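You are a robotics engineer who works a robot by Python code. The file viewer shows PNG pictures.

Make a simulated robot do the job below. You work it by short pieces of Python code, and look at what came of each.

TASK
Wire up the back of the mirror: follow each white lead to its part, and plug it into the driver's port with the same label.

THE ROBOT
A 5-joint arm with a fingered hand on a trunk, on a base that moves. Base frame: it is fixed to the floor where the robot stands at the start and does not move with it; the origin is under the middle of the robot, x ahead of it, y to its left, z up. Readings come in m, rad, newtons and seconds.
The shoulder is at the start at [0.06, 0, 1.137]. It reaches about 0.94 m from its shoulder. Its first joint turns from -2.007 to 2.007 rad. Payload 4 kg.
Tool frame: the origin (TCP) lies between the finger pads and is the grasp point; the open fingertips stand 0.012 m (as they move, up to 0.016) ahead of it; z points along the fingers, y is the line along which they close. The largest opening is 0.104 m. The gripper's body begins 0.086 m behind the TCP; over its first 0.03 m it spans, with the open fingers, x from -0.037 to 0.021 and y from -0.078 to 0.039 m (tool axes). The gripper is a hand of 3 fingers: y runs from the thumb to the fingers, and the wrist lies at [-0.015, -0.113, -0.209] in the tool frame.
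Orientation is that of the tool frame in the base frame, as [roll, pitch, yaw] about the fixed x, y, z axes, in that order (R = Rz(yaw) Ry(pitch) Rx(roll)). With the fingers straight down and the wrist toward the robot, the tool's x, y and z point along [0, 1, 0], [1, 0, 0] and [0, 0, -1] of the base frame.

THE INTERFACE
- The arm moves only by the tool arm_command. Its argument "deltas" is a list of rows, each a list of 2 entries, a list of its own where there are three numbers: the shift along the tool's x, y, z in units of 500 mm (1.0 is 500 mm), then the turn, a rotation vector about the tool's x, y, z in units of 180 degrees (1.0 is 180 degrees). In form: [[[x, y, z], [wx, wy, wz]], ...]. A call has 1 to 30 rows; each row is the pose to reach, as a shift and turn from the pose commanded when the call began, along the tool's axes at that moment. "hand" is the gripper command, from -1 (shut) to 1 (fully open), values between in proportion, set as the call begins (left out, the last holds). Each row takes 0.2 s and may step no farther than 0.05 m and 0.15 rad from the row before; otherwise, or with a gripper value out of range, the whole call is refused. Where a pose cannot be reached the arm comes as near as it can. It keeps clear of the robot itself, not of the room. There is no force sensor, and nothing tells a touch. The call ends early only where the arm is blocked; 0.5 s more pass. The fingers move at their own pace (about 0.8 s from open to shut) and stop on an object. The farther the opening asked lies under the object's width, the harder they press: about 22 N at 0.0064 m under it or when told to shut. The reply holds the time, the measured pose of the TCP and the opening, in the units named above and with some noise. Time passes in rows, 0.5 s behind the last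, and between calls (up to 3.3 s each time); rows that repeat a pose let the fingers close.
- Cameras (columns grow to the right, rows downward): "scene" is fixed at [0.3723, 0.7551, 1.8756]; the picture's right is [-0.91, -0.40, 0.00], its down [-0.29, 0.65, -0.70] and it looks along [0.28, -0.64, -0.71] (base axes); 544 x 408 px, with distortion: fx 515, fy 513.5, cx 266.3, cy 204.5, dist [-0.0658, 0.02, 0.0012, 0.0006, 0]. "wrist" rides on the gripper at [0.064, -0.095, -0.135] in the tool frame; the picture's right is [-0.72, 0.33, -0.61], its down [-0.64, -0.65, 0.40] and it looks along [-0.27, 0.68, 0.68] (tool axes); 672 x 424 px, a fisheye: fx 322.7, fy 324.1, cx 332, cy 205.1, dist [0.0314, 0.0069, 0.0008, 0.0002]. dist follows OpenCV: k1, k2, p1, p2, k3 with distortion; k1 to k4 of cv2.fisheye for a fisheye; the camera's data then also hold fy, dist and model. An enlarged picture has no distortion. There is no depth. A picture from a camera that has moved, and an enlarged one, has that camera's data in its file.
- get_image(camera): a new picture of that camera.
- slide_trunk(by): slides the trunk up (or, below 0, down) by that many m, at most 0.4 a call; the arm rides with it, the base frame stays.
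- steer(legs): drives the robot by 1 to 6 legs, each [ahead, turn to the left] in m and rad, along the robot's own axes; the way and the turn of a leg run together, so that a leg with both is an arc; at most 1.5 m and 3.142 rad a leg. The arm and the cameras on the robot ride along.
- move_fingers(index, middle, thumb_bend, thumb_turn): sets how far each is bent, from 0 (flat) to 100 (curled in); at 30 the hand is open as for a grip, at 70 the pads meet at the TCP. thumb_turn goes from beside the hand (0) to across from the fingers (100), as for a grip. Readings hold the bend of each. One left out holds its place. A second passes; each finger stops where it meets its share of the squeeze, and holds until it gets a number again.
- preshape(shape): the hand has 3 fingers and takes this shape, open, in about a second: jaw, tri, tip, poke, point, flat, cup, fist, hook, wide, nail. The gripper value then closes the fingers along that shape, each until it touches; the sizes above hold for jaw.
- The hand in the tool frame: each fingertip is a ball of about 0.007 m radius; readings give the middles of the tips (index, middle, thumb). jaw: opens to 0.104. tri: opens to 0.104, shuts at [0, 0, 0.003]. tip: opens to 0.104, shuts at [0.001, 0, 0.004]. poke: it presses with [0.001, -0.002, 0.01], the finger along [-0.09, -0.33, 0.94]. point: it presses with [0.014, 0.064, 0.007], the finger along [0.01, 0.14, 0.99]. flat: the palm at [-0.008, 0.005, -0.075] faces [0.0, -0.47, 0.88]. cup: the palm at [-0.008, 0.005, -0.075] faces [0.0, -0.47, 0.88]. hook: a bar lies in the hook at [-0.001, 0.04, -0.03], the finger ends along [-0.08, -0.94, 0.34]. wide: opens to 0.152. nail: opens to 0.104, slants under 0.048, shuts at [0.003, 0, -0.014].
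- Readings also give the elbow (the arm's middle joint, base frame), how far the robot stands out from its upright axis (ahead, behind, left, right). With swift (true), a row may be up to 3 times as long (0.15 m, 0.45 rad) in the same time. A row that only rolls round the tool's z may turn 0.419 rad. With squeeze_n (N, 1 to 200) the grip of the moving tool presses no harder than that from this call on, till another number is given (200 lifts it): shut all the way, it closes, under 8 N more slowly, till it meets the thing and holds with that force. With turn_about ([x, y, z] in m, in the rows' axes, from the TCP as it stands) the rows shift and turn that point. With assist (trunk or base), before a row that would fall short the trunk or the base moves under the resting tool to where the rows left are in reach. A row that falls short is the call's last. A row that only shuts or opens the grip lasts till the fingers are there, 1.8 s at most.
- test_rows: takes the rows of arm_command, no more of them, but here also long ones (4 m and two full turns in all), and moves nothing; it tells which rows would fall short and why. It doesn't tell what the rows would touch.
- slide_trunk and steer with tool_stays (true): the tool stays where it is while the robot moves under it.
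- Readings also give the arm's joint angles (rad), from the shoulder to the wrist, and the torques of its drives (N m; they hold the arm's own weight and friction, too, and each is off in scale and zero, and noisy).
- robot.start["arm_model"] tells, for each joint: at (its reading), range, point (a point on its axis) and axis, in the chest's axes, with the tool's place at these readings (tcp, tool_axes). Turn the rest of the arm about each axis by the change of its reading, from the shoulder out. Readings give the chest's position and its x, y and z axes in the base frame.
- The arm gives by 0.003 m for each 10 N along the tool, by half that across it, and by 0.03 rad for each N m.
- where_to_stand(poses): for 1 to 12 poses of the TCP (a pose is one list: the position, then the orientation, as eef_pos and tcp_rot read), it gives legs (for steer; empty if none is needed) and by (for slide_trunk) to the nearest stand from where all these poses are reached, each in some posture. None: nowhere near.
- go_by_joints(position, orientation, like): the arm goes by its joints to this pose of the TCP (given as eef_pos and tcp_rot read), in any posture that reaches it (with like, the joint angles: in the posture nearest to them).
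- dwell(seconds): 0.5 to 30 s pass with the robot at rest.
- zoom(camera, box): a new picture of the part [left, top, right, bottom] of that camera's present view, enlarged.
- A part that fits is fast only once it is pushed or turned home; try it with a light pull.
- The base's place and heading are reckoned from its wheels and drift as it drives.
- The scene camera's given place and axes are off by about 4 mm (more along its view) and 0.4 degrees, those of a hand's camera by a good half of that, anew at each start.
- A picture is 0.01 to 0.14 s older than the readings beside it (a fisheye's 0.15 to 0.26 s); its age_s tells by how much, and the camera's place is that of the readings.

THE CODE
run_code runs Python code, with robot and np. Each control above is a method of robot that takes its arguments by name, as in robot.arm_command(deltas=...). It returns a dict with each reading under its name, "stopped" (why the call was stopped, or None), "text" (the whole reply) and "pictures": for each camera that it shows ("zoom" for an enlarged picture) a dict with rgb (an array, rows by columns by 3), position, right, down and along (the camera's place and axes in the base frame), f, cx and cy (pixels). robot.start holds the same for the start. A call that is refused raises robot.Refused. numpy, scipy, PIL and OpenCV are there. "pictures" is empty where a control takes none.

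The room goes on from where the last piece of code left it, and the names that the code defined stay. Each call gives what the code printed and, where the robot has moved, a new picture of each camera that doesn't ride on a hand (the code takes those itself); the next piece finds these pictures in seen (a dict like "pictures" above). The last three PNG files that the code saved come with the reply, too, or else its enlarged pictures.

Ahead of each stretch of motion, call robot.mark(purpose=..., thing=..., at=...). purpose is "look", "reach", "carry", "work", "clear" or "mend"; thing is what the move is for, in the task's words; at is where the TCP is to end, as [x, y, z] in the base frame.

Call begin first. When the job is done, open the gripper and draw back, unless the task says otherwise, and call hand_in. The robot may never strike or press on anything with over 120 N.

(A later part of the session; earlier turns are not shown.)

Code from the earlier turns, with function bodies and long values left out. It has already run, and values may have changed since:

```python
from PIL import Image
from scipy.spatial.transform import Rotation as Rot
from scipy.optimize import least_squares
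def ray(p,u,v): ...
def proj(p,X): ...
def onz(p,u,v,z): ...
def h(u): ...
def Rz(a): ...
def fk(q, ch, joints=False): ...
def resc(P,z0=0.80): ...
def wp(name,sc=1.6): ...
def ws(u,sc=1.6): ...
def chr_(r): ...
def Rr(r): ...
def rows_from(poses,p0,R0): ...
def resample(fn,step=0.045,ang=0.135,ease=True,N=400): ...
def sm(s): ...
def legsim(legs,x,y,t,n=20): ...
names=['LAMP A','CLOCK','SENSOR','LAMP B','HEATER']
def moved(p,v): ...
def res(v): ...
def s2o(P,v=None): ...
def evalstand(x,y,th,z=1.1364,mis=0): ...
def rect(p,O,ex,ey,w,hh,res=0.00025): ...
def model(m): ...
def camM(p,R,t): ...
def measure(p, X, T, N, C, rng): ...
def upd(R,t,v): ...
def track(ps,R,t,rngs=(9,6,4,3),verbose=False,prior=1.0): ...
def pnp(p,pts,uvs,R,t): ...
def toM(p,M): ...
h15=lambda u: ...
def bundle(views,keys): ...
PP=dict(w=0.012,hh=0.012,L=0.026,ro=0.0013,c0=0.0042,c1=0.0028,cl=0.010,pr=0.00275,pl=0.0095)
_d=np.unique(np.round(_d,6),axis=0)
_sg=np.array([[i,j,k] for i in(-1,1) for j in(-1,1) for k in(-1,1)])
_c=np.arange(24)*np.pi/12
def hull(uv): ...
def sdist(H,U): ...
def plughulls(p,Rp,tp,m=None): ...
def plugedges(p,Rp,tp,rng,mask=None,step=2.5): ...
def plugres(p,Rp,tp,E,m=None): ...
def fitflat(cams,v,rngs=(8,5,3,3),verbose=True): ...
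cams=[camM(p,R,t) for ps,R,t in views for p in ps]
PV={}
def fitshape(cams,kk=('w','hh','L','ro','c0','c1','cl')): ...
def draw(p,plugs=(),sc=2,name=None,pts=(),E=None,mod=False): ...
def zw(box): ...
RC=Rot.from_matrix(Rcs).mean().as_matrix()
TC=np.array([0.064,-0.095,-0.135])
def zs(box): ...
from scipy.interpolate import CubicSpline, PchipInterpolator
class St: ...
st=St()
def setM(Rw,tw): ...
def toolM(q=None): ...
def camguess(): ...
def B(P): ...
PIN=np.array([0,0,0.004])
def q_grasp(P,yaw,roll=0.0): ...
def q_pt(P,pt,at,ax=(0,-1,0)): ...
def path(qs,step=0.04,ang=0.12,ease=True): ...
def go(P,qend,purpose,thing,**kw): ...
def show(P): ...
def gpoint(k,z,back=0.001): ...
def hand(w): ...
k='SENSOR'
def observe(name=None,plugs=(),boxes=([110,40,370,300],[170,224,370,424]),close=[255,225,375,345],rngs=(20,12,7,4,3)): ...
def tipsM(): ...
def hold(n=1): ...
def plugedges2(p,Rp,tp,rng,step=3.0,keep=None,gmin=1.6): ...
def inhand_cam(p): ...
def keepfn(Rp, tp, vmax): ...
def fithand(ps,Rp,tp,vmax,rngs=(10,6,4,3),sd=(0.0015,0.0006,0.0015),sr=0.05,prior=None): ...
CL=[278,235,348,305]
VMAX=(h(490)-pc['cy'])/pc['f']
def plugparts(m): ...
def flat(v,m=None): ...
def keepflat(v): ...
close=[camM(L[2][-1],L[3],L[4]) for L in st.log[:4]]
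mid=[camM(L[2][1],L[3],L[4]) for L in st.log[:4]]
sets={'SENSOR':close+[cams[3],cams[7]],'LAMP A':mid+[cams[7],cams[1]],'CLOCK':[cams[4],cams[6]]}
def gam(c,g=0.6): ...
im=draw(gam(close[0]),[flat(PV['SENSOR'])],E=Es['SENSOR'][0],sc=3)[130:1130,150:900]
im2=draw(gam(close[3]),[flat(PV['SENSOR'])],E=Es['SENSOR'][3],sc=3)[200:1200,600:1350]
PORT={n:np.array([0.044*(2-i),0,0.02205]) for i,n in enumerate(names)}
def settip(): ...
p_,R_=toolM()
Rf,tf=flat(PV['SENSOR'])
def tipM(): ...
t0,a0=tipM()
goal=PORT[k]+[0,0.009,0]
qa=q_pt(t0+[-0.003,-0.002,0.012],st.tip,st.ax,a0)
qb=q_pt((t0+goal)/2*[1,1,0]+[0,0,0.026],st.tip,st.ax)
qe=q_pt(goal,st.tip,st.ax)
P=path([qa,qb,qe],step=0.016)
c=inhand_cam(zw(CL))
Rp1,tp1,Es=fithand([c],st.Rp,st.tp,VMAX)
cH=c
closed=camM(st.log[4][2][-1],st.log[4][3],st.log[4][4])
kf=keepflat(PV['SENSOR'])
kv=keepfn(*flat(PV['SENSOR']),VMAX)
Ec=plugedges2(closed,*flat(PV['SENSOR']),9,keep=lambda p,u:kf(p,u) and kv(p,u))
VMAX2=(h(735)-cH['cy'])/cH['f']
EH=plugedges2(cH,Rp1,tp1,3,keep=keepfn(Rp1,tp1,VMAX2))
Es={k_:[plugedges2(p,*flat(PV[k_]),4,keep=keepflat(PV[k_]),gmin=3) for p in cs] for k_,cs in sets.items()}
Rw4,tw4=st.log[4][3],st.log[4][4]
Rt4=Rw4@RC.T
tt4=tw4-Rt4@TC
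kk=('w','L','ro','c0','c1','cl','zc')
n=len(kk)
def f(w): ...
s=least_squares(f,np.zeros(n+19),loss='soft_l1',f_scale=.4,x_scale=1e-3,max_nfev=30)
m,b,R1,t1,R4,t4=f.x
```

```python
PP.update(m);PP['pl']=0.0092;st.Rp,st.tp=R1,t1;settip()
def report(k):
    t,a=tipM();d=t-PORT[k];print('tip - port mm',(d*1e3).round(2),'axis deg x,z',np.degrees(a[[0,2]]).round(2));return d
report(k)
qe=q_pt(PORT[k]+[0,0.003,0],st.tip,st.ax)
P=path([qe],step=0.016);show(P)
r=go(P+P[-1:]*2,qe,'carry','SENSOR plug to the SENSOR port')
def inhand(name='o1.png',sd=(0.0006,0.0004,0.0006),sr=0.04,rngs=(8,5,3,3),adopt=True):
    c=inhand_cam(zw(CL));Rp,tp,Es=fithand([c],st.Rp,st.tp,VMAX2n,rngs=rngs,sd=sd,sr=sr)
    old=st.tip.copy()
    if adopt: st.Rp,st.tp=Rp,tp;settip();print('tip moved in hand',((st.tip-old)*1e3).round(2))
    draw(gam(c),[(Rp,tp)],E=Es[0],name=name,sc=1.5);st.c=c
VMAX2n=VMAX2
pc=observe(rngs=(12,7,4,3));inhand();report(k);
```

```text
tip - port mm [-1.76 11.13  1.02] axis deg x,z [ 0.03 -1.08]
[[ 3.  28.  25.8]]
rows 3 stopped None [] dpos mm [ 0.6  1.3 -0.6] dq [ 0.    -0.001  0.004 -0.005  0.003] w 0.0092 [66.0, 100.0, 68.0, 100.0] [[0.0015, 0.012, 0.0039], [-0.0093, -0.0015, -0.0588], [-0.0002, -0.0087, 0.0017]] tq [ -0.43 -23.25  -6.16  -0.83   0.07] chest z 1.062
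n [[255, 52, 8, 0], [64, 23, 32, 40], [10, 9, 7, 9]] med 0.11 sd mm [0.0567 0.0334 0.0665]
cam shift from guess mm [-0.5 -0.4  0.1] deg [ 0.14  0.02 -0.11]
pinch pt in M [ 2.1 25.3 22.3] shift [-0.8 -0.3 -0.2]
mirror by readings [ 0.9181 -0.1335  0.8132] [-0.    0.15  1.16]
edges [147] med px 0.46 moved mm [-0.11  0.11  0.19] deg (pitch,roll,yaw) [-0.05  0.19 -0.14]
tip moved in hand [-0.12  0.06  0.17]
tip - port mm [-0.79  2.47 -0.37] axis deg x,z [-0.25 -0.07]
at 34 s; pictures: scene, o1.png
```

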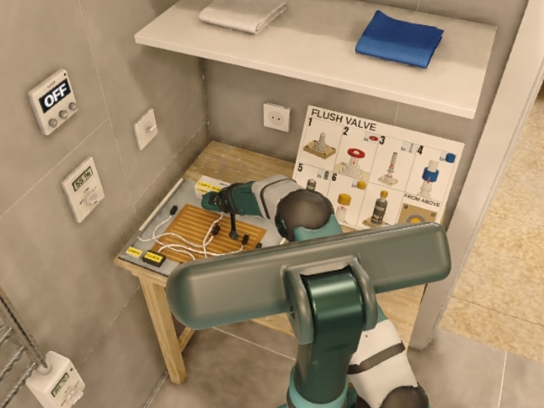

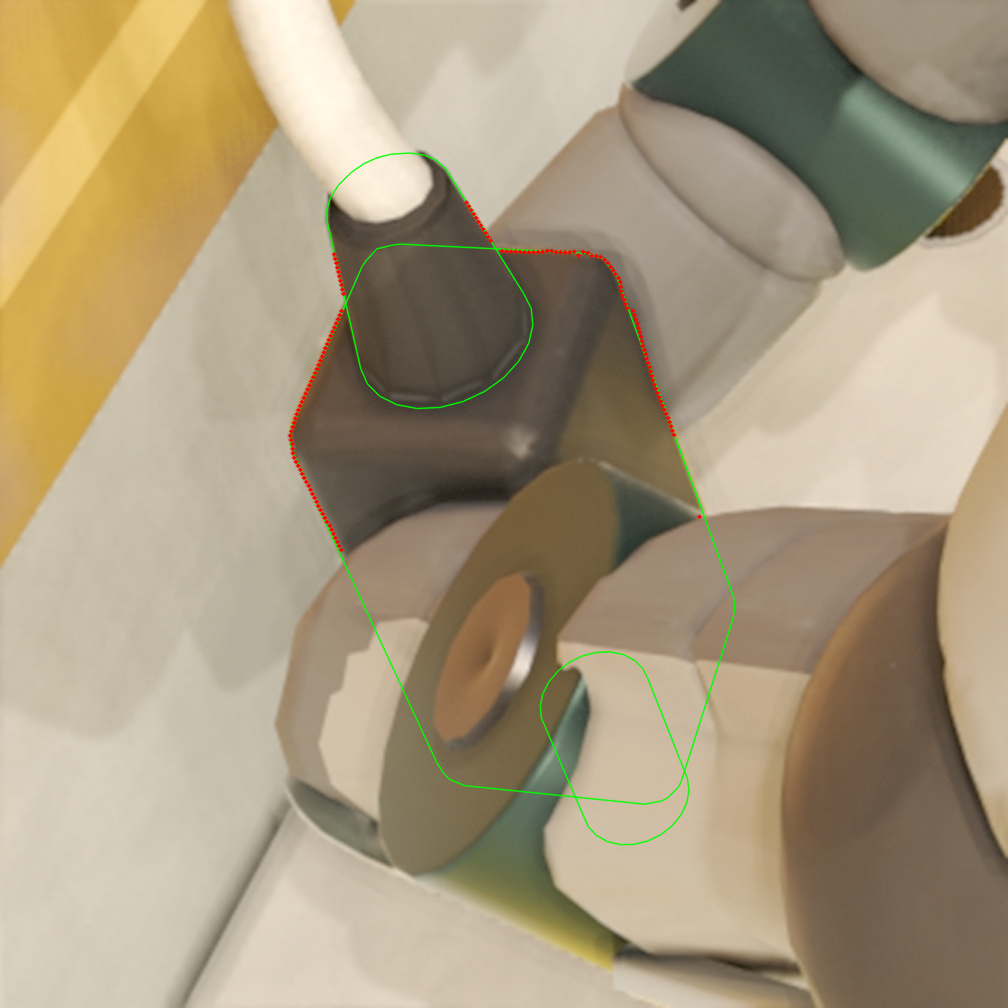

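```python
def push(k,ys,purpose='work',thing=None,off=(0,0),holdn=2,**kw):
    qs=[q_pt(PORT[k]+[off[0],y,off[1]],st.tip,st.ax) for y in ys]
    P=[fk(q,st.ch) for q in qs]
    return go(P+P[-1:]*holdn,qs[-1],purpose,thing or f'{k} plug into the {k} port',**kw)
r=push(k,[0.001,-0.0015,-0.0045])
pc=observe(rngs=(12,7,4,3));inhand();report(k);
```

```text
rows 5 stopped None [] dpos mm [-1.1  2.5 -0.1] dq [-0.001 -0.004  0.008 -0.004  0.004] w 0.0085 [66.0, 100.0, 68.0, 100.0] [[0.0015, 0.012, 0.0039], [-0.0093, -0.0015, -0.0588], [0.0008, -0.0098, 0.0031]] tq [  1.98 -23.48  -7.46  -1.18  -0.1 ] chest z 1.062
n [[239, 53, 2, 0], [52, 24, 27, 38], [7, 9, 0, 8]] med 0.11 sd mm [0.0549 0.0399 0.0747]
cam shift from guess mm [0.1 1.6 0.8] deg [ 0.05 -0.02 -0.01]
pinch pt in M [ 2.9 20.  23.4] shift [0.1 1.7 0.8]
mirror by readings [ 0.918  -0.1344  0.8117] [0.12 0.25 1.19]
edges [161] med px 0.43 moved mm [0.61 0.1  0.33] deg (pitch,roll,yaw) [ 0.69 -1.25 -1.26]
tip moved in hand [ 0.76 -0.41  0.52]
tip - port mm [-0.33 -2.51 -0.1 ] axis deg x,z [-1.34 -0.58]
at 35 s; pictures: scene, o1.png
```

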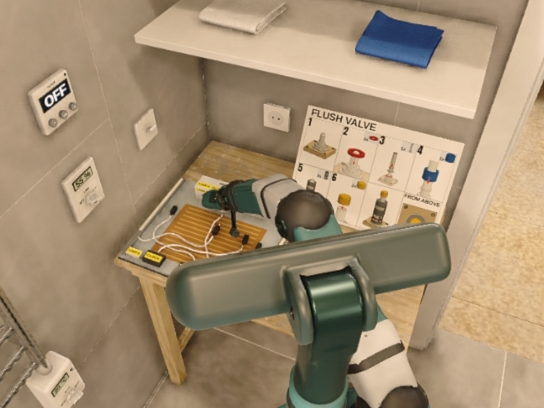

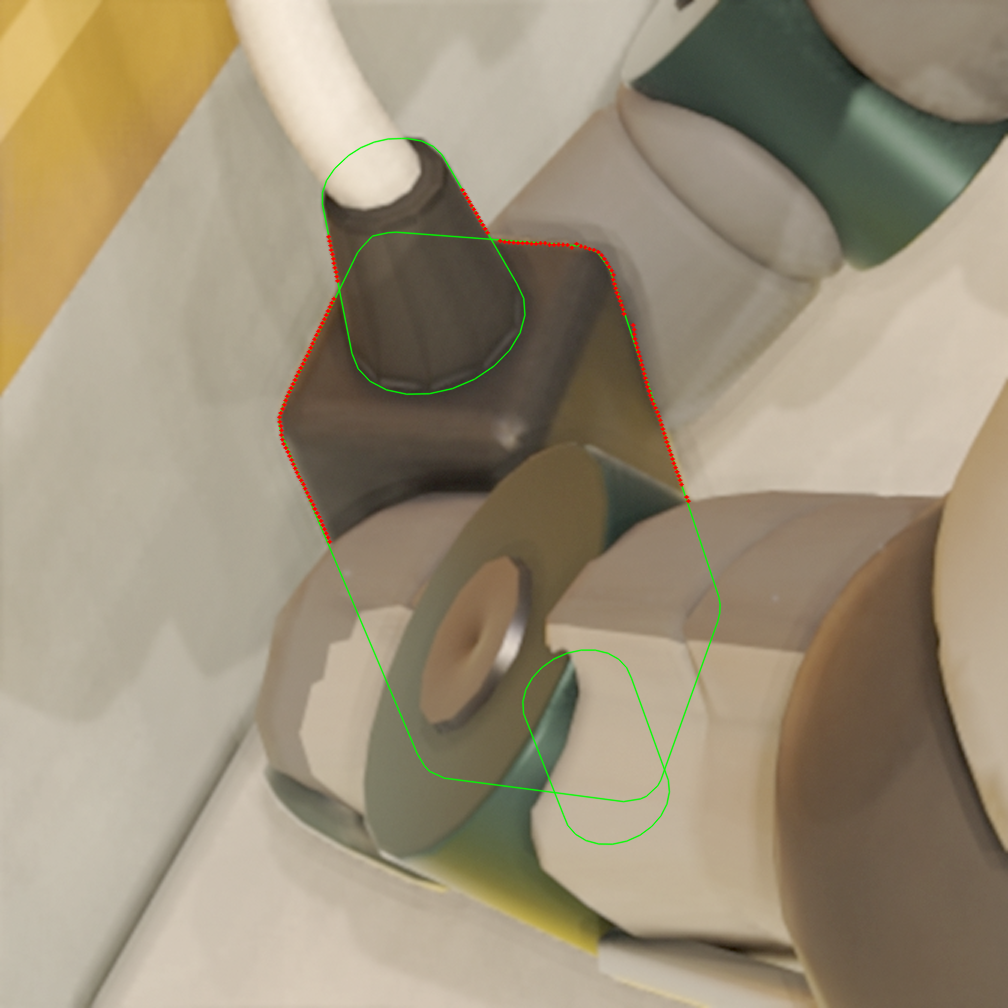

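```python
def slide(ds,purpose='work',thing=None,holdn=2,**kw):
    t,a=tipM();qs=[q_pt(t+np.array(d),st.tip,st.ax,a) for d in ds]
    P=[fk(q,st.ch) for q in qs]
    return go(P+P[-1:]*holdn,qs[-1],purpose,thing or f'{k} plug into the {k} port',**kw)
r=slide([[0,-0.002,0],[0,-0.004,0]])
pc=observe(rngs=(12,7,4,3));inhand();report(k);
```

```text
rows 4 stopped None [] dpos mm [-0.3  4.2  0.6] dq [-0.002 -0.006  0.013 -0.008  0.003] w 0.0085 [66.0, 100.0, 69.0, 100.0] [[0.0017, 0.0119, 0.0039], [-0.0093, -0.0015, -0.0588], [0.0017, -0.0084, 0.0031]] tq [  4.31 -23.63  -7.77  -1.32  -0.19] chest z 1.0636
n [[232, 53, 0, 0], [46, 24, 27, 37], [5, 8, 0, 10]] med 0.11 sd mm [0.0583 0.0421 0.0861]
cam shift from guess mm [-0.3  1.3  0.2] deg [-0.18 -0.    0.18]
pinch pt in M [ 3.  17.3 24. ] shift [0.1 1.4 0.6]
mirror by readings [ 0.9174 -0.1338  0.8121] [0.09 0.2  1.17]
edges [163] med px 0.4 moved mm [ 0.78  0.18 -0.12] deg (pitch,roll,yaw) [ 0.96 -1.8  -0.62]
tip moved in hand [ 1.01 -0.07  0.17]
tip - port mm [-0.28 -4.46 -0.15] axis deg x,z [-1.88 -1.29]
at 36 s; pictures: scene, o1.png
```

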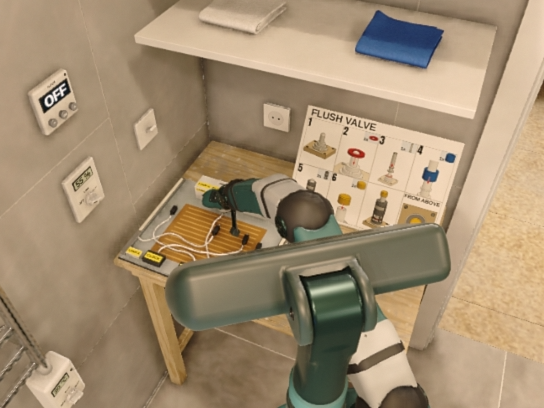

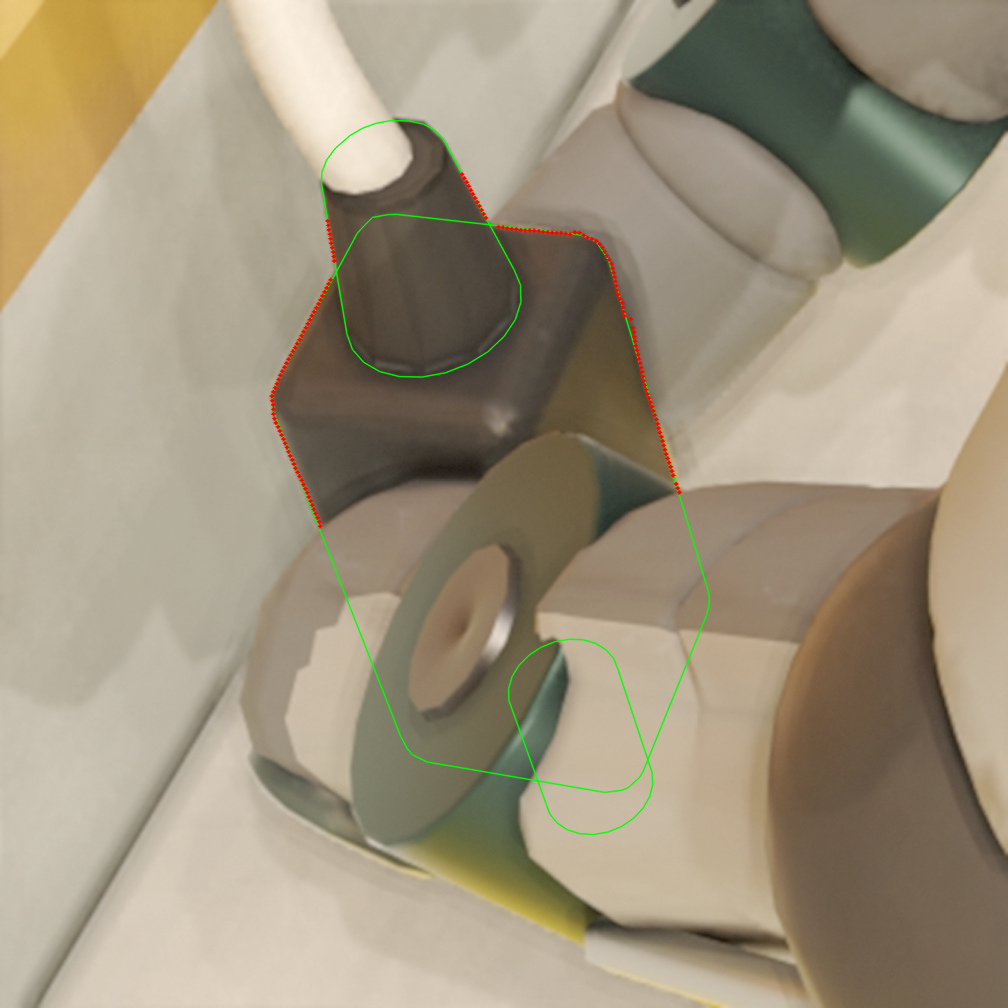

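```python
r=slide([[0,-0.0025,0],[0,-0.005,0]])
pc=observe(rngs=(12,7,4,3));inhand();report(k);
```

```text
rows 4 stopped None [] dpos mm [1.1 2.4 0.1] dq [-0.002 -0.005  0.011 -0.007 -0.   ] w 0.0086 [66.0, 100.0, 68.0, 100.0] [[0.0017, 0.0119, 0.0039], [-0.0093, -0.0015, -0.0588], [0.0017, -0.0084, 0.0031]] tq [  4.93 -23.96  -8.21  -1.53  -0.22] chest z 1.0636
n [[225, 52, 0, 0], [39, 22, 29, 37], [3, 7, 0, 8]] med 0.11 sd mm [0.0581 0.0466 0.0878]
cam shift from guess mm [ 0.2 -0.2 -0.5] deg [-0.06  0.08  0.11]
pinch pt in M [ 3.3 12.3 23.5] shift [ 0.3 -0.1 -0.4]
mirror by readings [ 0.9175 -0.134   0.8115] [0.13 0.17 0.99]
edges [167] med px 0.4 moved mm [0.32 0.11 0.08] deg (pitch,roll,yaw) [-0.78 -1.47 -0.67]
tip moved in hand [ 0.15 -0.15 -0.18]
tip - port mm [-0.09 -9.34 -0.49] axis deg x,z [-2.38 -0.39]
at 37 s; pictures: scene, o1.png
```

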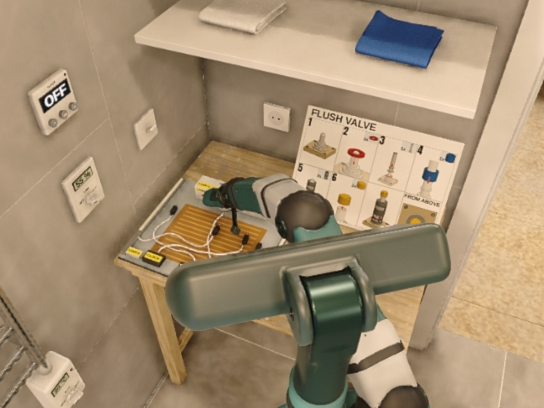

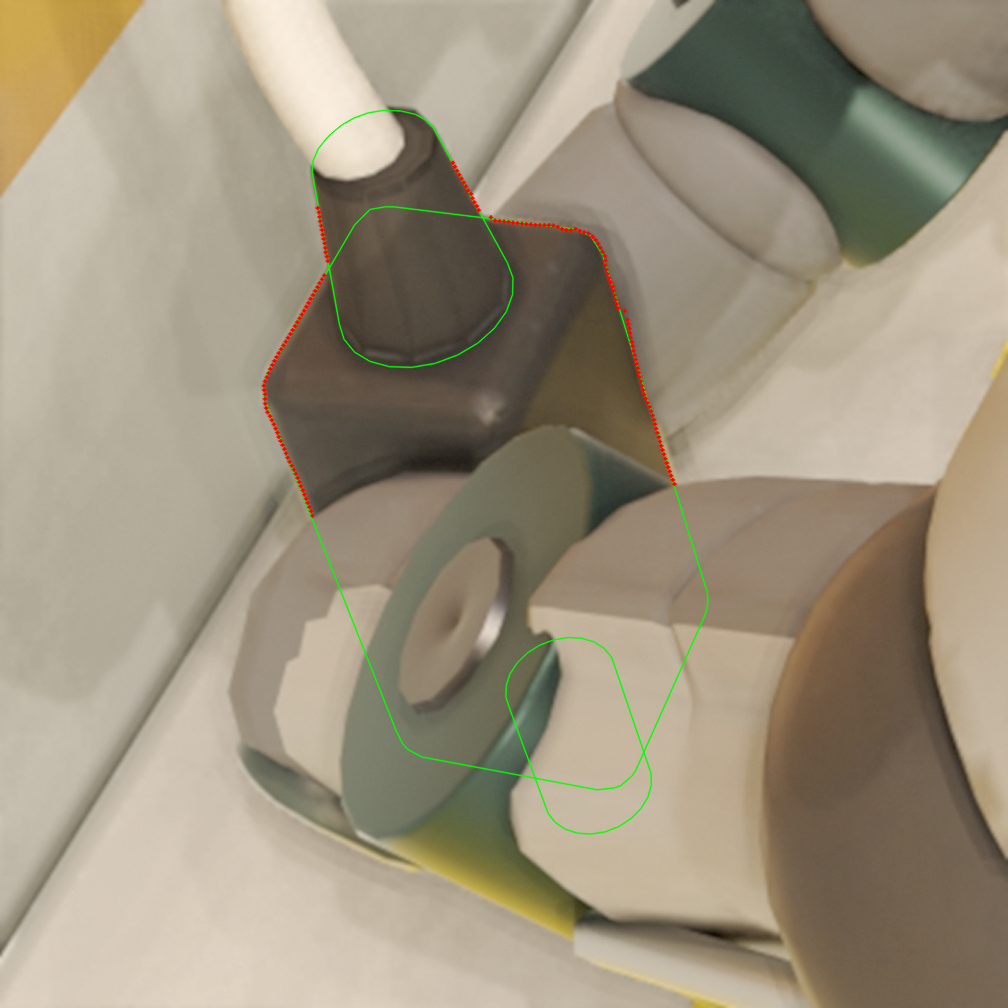

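```python
r=slide([[0,-0.002,0]])
pc=observe(rngs=(12,7,4,3));inhand();report(k);
```

```text
rows 3 stopped None [] dpos mm [0.1 5.2 0.4] dq [-0.002 -0.007  0.015 -0.01   0.003] w 0.0099 [66.0, 100.0, 68.0, 100.0] [[0.0017, 0.0119, 0.0039], [-0.0093, -0.0015, -0.0588], [0.0018, -0.0089, 0.0017]] tq [  7.15 -25.29 -10.14  -2.15  -0.4 ] chest z 1.0636
n [[223, 52, 2, 0], [37, 22, 32, 37], [2, 6, 0, 9]] med 0.11 sd mm [0.0574 0.0475 0.0904]
cam shift from guess mm [-0.2  1.4 -0.1] deg [ 0.   -0.06 -0.01]
pinch pt in M [ 3.2 11.6 23.5] shift [-0.2  1.3  0. ]
mirror by readings [ 0.9178 -0.1341  0.8122] [0.09 0.28 1.13]
edges [152] med px 0.41 moved mm [ 0.2  -0.04 -0.2 ] deg (pitch,roll,yaw) [-0.01  0.62  0.86]
tip moved in hand [ 0.18  0.29 -0.19]
tip - port mm [ 0.04 -9.73 -0.46] axis deg x,z [-1.53 -0.45]
at 37 s; pictures: scene, o1.png
```

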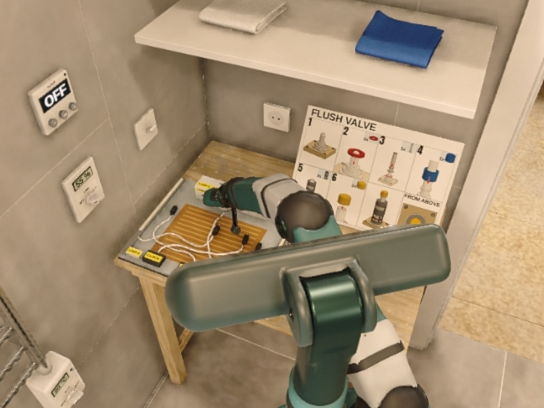

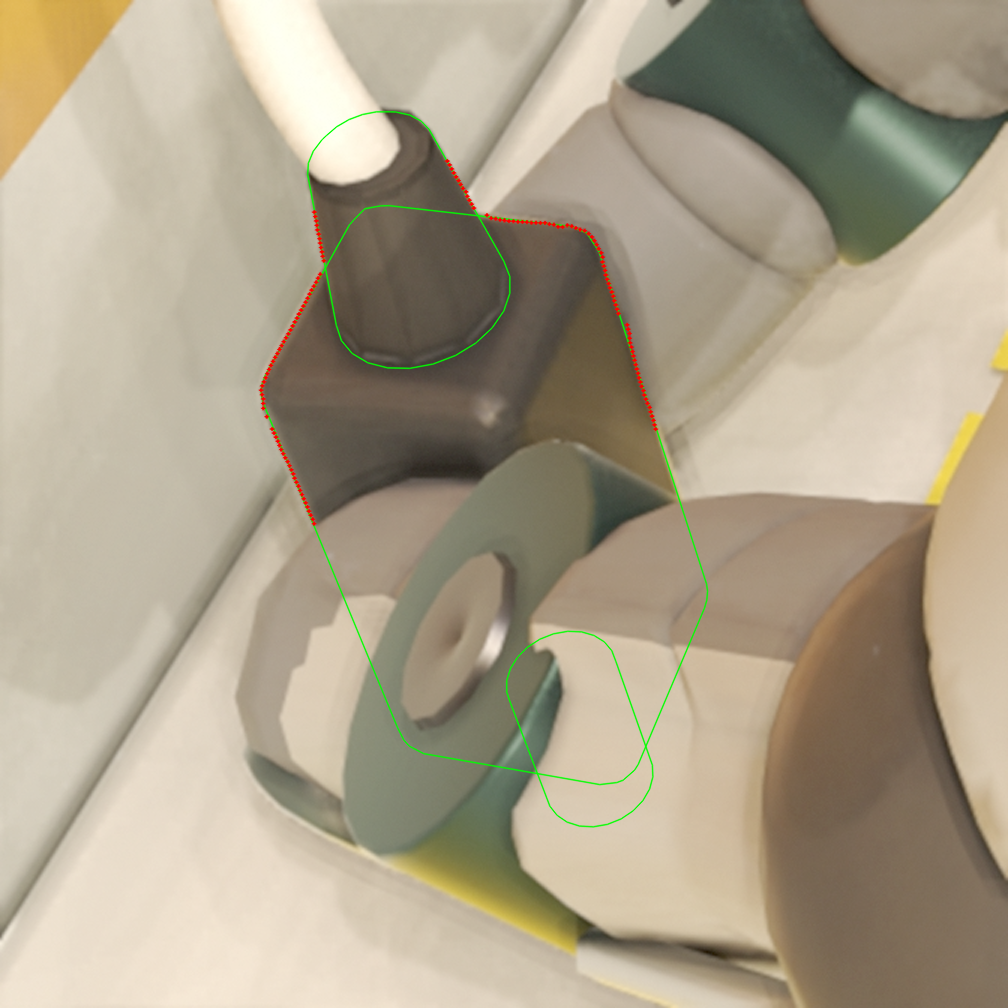

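```python
r=slide([[0,0.0035,0],[0,0.0068,0]],thing='SENSOR plug (light pull)')
pc=observe(rngs=(12,7,4,3));inhand(rngs=(14,8,5,3),sd=(0.001,0.0005,0.001));report(k);
```

```text
rows 4 stopped None [] dpos mm [-0.9 -1.1  0.9] dq [ 0.     0.    -0.002  0.001  0.   ] w 0.0095 [66.0, 100.0, 68.0, 100.0] [[0.0017, 0.0119, 0.0039], [-0.0093, -0.0015, -0.0588], [0.0004, -0.0101, 0.002]] tq [ -0.79 -23.18  -6.84  -0.99   0.06] chest z 1.0629
n [[224, 52, 2, 0], [42, 22, 30, 37], [3, 7, 0, 9]] med 0.11 sd mm [0.0573 0.0448 0.0884]
cam shift from guess mm [ 0.3 -5.2  0.4] deg [ 0.15  0.21 -0.2 ]
pinch pt in M [ 2.7 13.1 23.2] shift [-0.4 -5.4 -0.3]
mirror by readings [ 0.9183 -0.1332  0.8134] [0.12 0.12 1.12]
edges [160] med px 0.42 moved mm [-1.38 -0.14  0.38] deg (pitch,roll,yaw) [-0.    1.66  1.04]
tip moved in hand [-1.39  0.27  0.4 ]
tip - port mm [-0.15 -9.62 -0.32] axis deg x,z [-0.7  -0.69]
at 38 s; pictures: scene, o1.png
```

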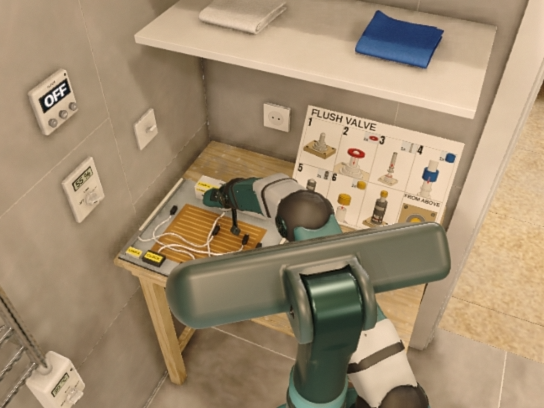

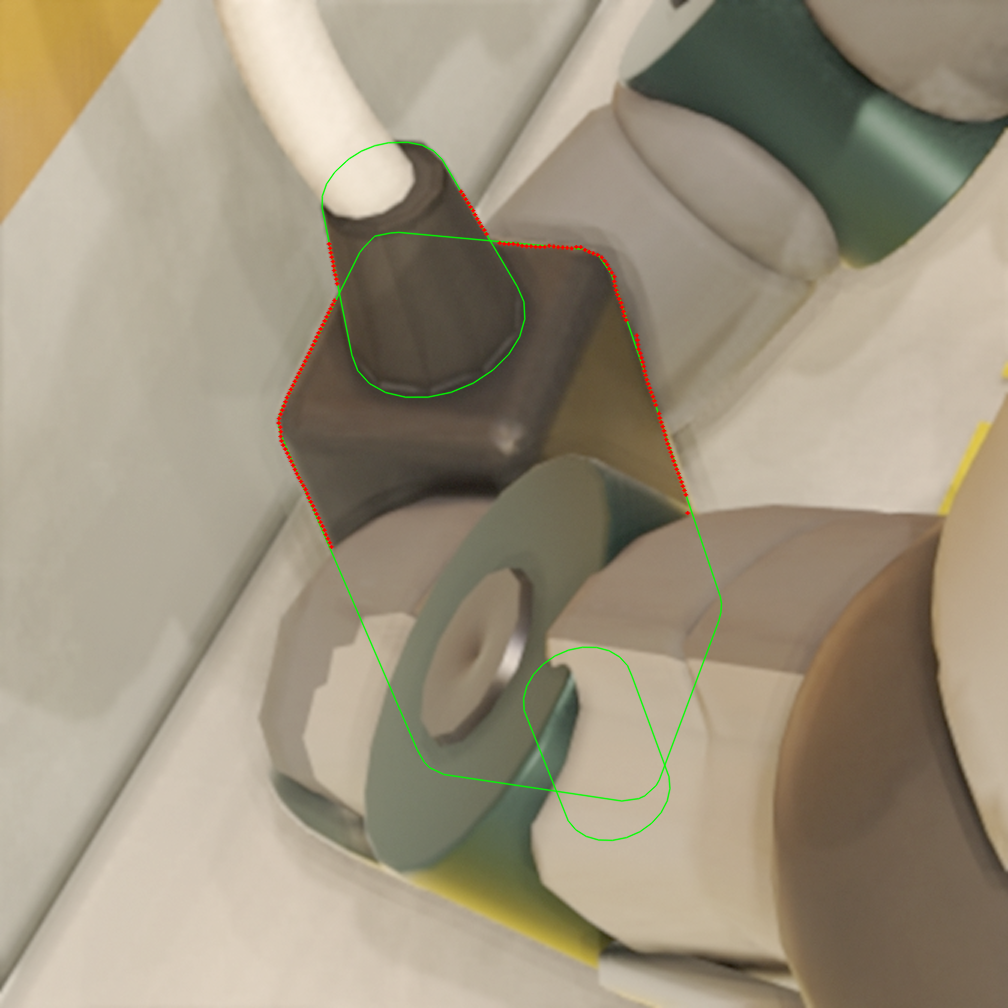

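```python
r=slide([[0,0.0014,0]],thing='SENSOR plug (light pull)')
pc=observe(rngs=(12,7,4,3));inhand(rngs=(10,6,4,3),sd=(0.001,0.0005,0.001));report(k);
```

```text
rows 3 stopped None [] dpos mm [ 0.2 -1.1 -0.1] dq [ 0.001  0.003 -0.005  0.004 -0.002] w 0.0095 [66.0, 100.0, 68.0, 100.0] [[0.0009, 0.0123, 0.0037], [-0.0093, -0.0015, -0.0588], [0.0, -0.0102, 0.0018]] tq [ -1.96 -23.07  -5.95  -0.52   0.15] chest z 1.0629
n [[227, 53, 1, 0], [42, 19, 29, 36], [3, 7, 0, 7]] med 0.11 sd mm [0.0575 0.0434 0.0869]
cam shift from guess mm [ 0.3 -0.8 -0.4] deg [0.01 0.04 0.04]
pinch pt in M [ 3.1 13.8 22.8] shift [ 0.3 -0.7 -0.5]
mirror by readings [ 0.9177 -0.1336  0.811 ] [0.1  0.19 1.17]
edges [145] med px 0.48 moved mm [-0.64 -0.28  0.03] deg (pitch,roll,yaw) [-0.25  0.54 -0.07]
tip moved in hand [-0.7  -0.3  -0.05]
tip - port mm [-0.09 -9.45 -0.33] axis deg x,z [-0.7  -0.44]
at 39 s; pictures: scene, o1.png
```

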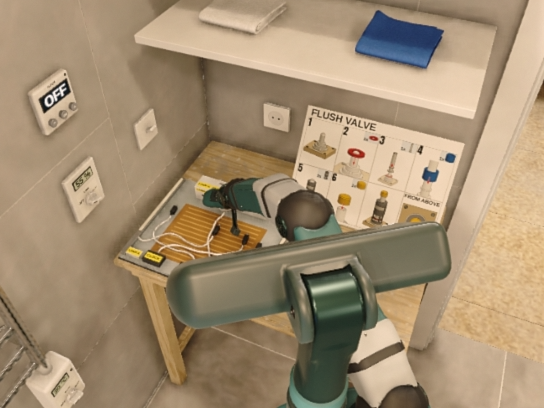

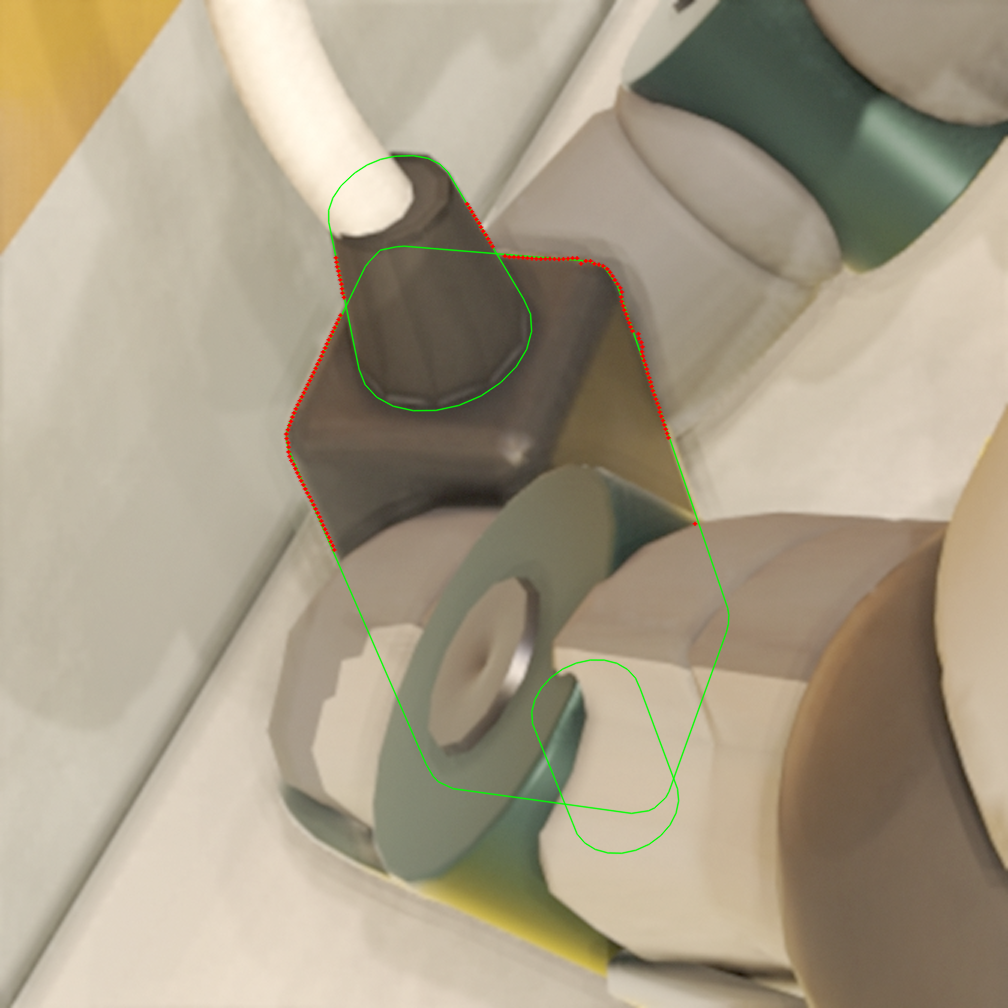

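```python
W=wp('w.png')
G=zs([135,185,275,290]);draw(G,[flat(v) for v in PV.values()],name='g1.png')
Wm=camM(W,*st.cam)
for k_ in ('LAMP A','HEATER'): print(fitflat(st.ps,PV[k_]),PV[k_])
```

```text
[-3.47 92.5 ] 2.91 [125, 0] 0.17
[-0.0035  0.0925  0.0507] [-0.0034  0.0926  0.0472]
[143.8   72.41] 5.56 [85, 0] 0.1
[0.1438 0.0724 0.097 ] [0.1442 0.0722 0.0881]
at 39 s; pictures: w.png, g1.png
```

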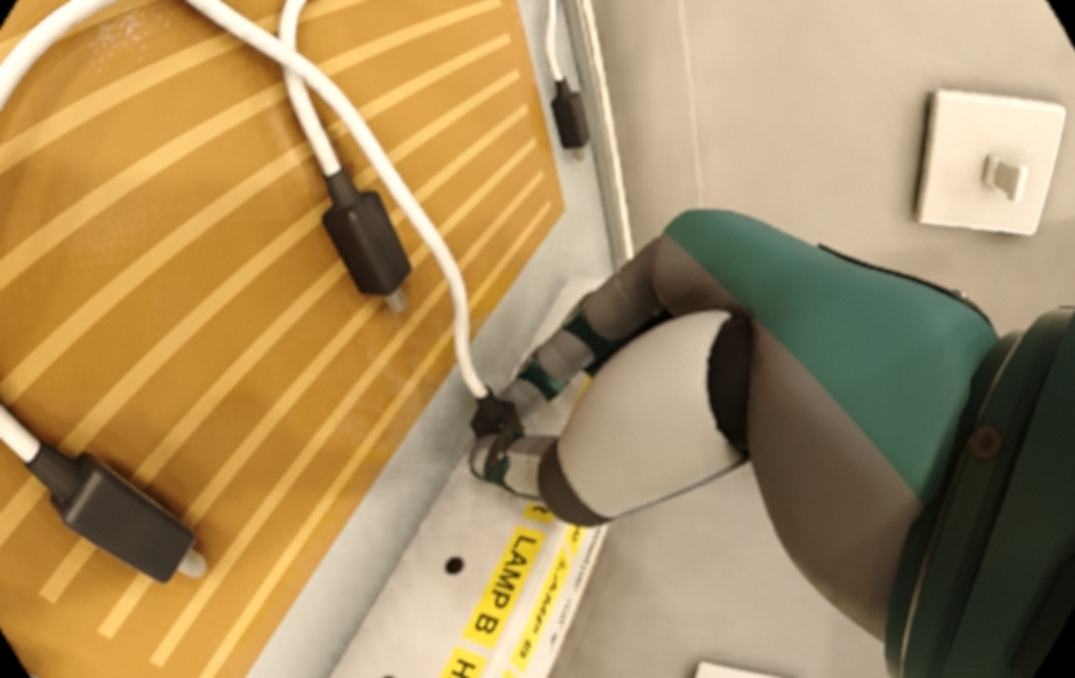

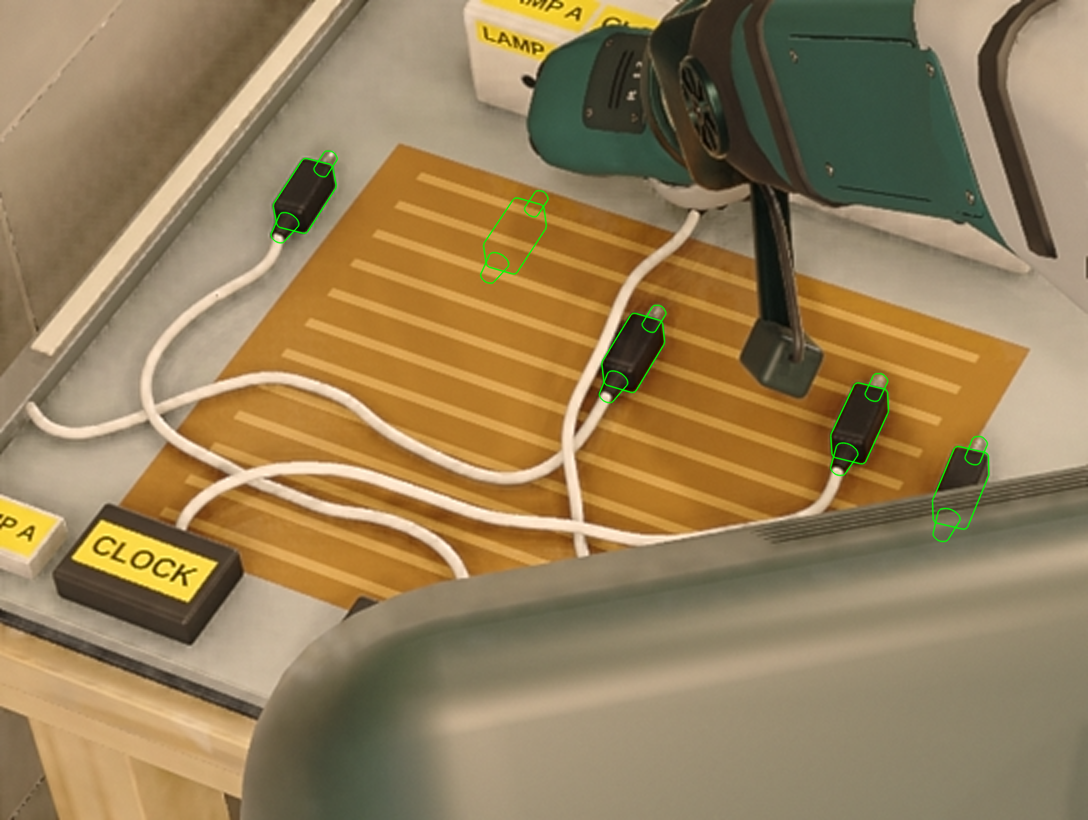

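```python
def dens(pts,n=400):
    pts=np.array(pts,float);d=np.r_[0,np.cumsum(np.linalg.norm(np.diff(pts,axis=0),axis=1))];return CubicSpline(d,pts)(np.linspace(0,d[-1],n))
def curve3(p1,c1,p2,c2,zr=(0,0.05)):
    C2=dens(c2);out=[]
    for u in c1:
        zs_=np.linspace(*zr,200);X=np.array([onz(p1,u[0],u[1],z) for z in zs_]);uv=proj(p2,X)
        d=np.linalg.norm(uv[:,None]-C2[None],axis=2).min(1);j=d.argmin();out.append(np.r_[X[j]*1e3,d[j],np.ptp(zs_[d<d[j]+1])*1e3])
    return np.array(out).round(1)
c1=h(np.array([(697,214),(680,240),(650,260),(630,285),(615,320),(600,355),(583,390),(571,420),(569,455),(575,490)]))
c2=ws(np.array([(480,393),(465,365),(462,330),(459,290),(440,250),(410,205),(380,160),(350,115),(320,82),(290,60),(250,33),(200,2)]))
print(curve3(G,c1,Wm,c2))
```

```text
[[ -0.2  34.7  20.6   1.6   5. ]
 [  0.1  47.6  19.3   0.2   3. ]
 [  4.5  62.1  21.1   0.3   3.3]
 [  3.4  78.9  25.1   0.4   2.5]
 [  1.   94.9  23.9   0.2   1.8]
 [ -0.3 109.1  20.6   0.2   1.8]
 [ -0.7 123.1  16.8   0.3   1.8]
 [ -1.2 133.6  12.3   0.    1. ]
 [ -6.1 144.9   8.    0.1   1. ]
 [-14.6 156.5   6.    0.3   1.3]]
at 39 s; pictures: none, as the robot has not moved
```

```python
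r=go(hold(1),st.qc,'clear','SENSOR plug (let go)',hand=hand(0.032))
k='LAMP A';yaw=PV[k][2]-np.radians(1.5)
p_,R_=toolM();P0=p_+R_@PIN;print(P0)
qs=[q_grasp(P0+[0,0.013,0.022],yaw),q_grasp([0.022,0.040,0.052],yaw),q_grasp([0.043,0.051,0.038],yaw),q_grasp([0.045,0.053,0.012],yaw)]
P=path(qs,step=0.018);show(P)
r=go(P+P[-1:]*1,qs[-1],'reach','LAMP A plug (thumb beside the SENSOR lead that lies over it)')
pc=observe(rngs=(20,12,7,4,3));W=wp('w.png');T=tipsM();print(np.array(T)*1e3)
draw(st.ps[1],[flat(PV[k])],sc=1.5,name='o2.png',mod=True);
```

```text
rows 1 stopped None [] dpos mm [-0.6 -0.6  0.5] dq [-0.001  0.001 -0.004  0.006 -0.002] w 0.0338 [57.0, 94.0, 57.0, 100.0] [[0.0, 0.0223, 0.0041], [-0.0097, -0.0038, -0.0486], [0.0002, -0.0241, 0.0026]] tq [ -0.4  -23.15  -6.65  -0.74   0.05] chest z 1.0629
[0.0031 0.0138 0.0228]
[[ 1.5 20.3 35.6]
 [ 4.2 30.6 48. ]
 [17.9 40.4 53.3]
 [33.3 47.4 54.5]
 [42.9 53.2 41.7]
 [44.3 55.2 24.1]
 [45.  55.3 15.3]]
rows 8 stopped None [] dpos mm [-1.  -0.5  0.1] dq [ 0.002 -0.001  0.006 -0.009  0.005] w 0.0338 [57.0, 93.0, 57.0, 100.0] [[0.0, 0.0223, 0.0041], [-0.0093, -0.0038, -0.0465], [0.0002, -0.0241, 0.0026]] tq [ -0.66 -23.55  -5.95  -0.74   0.06] chest z 1.0629
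n [[215, 37, 0, 0], [94, 18, 0, 32], [42, 8, 0, 0]] med 0.12 sd mm [0.0794 0.0302 0.0485]
cam shift from guess mm [0.2 1.2 2.1] deg [ 0.23  0.08 -0.14]
pinch pt in M [44.7 54.3 13.4] shift [-0.3  1.3  1.4]
mirror by readings [ 0.9174 -0.1336  0.8115] [-0.2  -0.33  1.05]
[[67.0225 54.6651 13.2797]
 [40.6066 74.7834 60.4551]
 [20.6134 54.8048 14.4739]]
at 42 s; pictures: scene, w.png, o2.png
```

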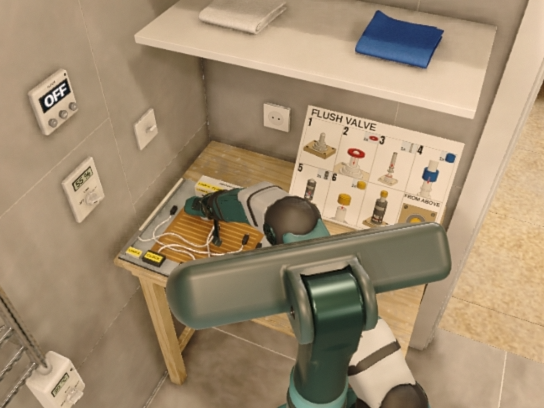

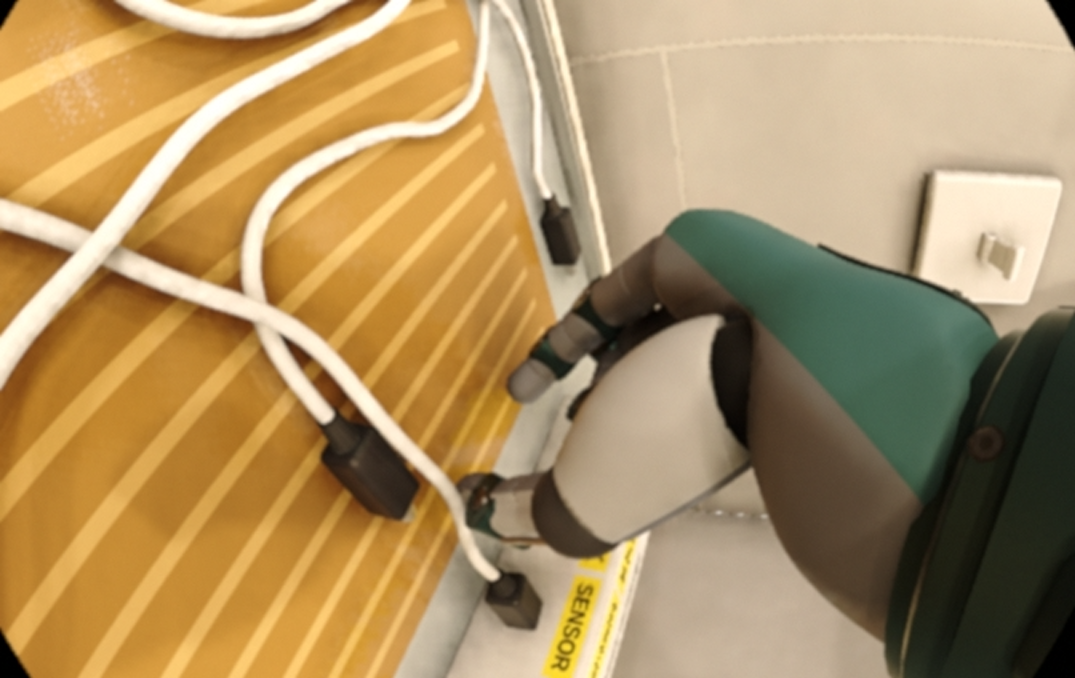

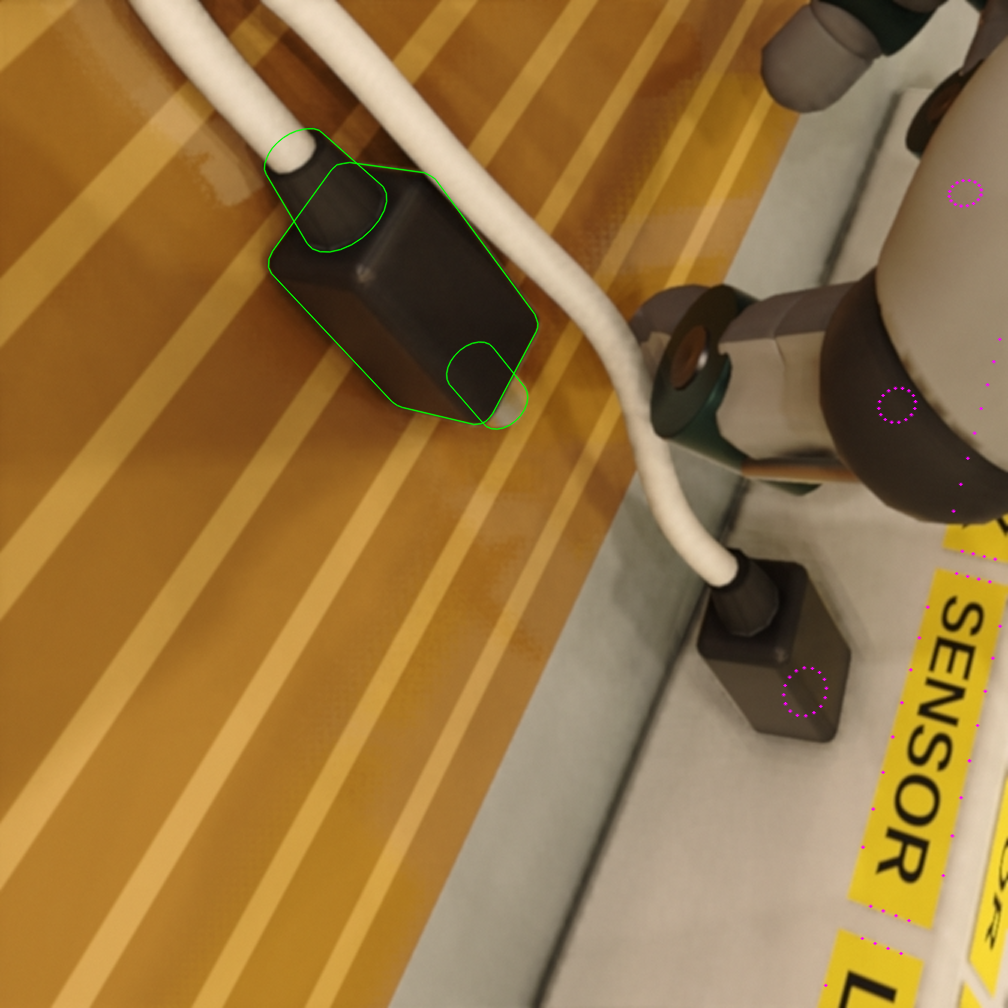

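```python
def seated(k,ps,roll=0.0,gap=0.0,rngs=(10,6,3,3),keep=None):
    R0=Rot.from_rotvec([0,roll,0]).as_matrix();t0=PORT[k]+[0,PP['L']/2+gap,0];Rp,tp=R0,t0
    for rg in rngs:
        def kp(p,u):
            c=proj(p,tp+Rp@[0,PP['L']/2+PP['cl']+0.001,0])[0]; rr=np.linalg.norm(proj(p,tp+Rp@[0,PP['L']/2+PP['cl']+0.001,0]+0.003*p['right'])[0]-c)
            return np.linalg.norm(u-c)>rr and 8<u[0]<p['rgb'].shape[1]-8 and 8<u[1]<p['rgb'].shape[0]-8
        Es=[plugedges2(p,Rp,tp,rg,keep=kp,gmin=3,step=2) for p in ps]
        def f(v):
            R1,t1=upd(Rp,tp,v);front=t1+R1@[0,-PP['L']/2,0]
            return np.concatenate([plugres(p,R1,t1,E)+0.1 for p,E in zip(ps,Es) if len(E)]+[(front-PORT[k])[[0,2]]/0.00005])
        s=least_squares(f,np.zeros(6),loss='soft_l1',f_scale=0.5,x_scale=[.03,.03,.03,.001,.001,.001]);Rp,tp=upd(Rp,tp,s.x)
    print(k,'front face - port mm',((tp+Rp@[0,-PP['L']/2,0]-PORT[k])*1e3).round(2),'deg',np.degrees(Rot.from_matrix(Rp).as_rotvec()).round(1),[len(E) for E in Es],round(float(np.median(np.abs(s.fun))),2))
    return Rp,tp
SE={};SE['SENSOR']=seated('SENSOR',[st.ps[1]])
qs=[q_grasp([0.024,0.055,0.0115],yaw),q_grasp([0.006,0.061,0.0115],yaw),q_grasp([-0.0025,0.076,0.011],yaw),q_grasp(gpoint(k,0.009,0.002)+[0.001,0,0],yaw)]
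P=path(qs,step=0.012);show(P)
r=go(P+P[-1:]*2,qs[-1],'reach','LAMP A plug (sweeping the SENSOR lead aside)')
pc=observe(rngs=(20,12,7,4,3));W=wp('w.png');T=tipsM();print(np.array(T)*1e3)
v=fitflat([pc],PV[k])
draw(pc,[flat(PV[k])],pts=[(T[0],.007),(T[2],.007)],name='o1.png',sc=1.5);
```

```text
SENSOR front face - port mm [-0.02 -1.25 -0.46] deg [-1.1  7.5 -0.7] [140] 0.15
[[38.3 56.1 15.9]
 [27.6 56.7 15. ]
 [17.  58.8 14.7]
 [ 7.  62.6 14.8]
 [ 0.4 70.9 14.7]
 [-3.3 81.  13.9]
 [-3.8 91.6 12.7]
 [-2.5 96.8 12.3]]
rows 10 stopped None [] dpos mm [-0.4  0.3 -0.9] dq [ 0.     0.002  0.001 -0.003  0.002] w 0.0328 [58.0, 93.0, 57.0, 100.0] [[0.001, 0.022, 0.0044], [-0.0093, -0.0038, -0.0465], [0.0007, -0.023, 0.0018]] tq [ -0.33 -21.03  -5.14  -0.62   0.13] chest z 1.0629
n [[271, 24, 0, 0], [125, 19, 16, 6], [50, 6, 0, 0]] med 0.15 sd mm [0.0858 0.0246 0.0396]
cam shift from guess mm [-0.5  0.1 -2.5] deg [-0.25 -0.29  0.03]
pinch pt in M [-2.5 94.4  7.5] shift [ 0.  -0.2 -1.5]
mirror by readings [ 0.9165 -0.1338  0.8118] [0.11 0.26 1.11]
[[ 19.5325  95.4359   6.7336]
 [ -6.9322 114.7657  54.5721]
 [-25.4941  95.6691   8.8303]]
[-3.53 92.58] 3.23 [146] 0.26
at 45 s; pictures: scene, w.png, o1.png
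```

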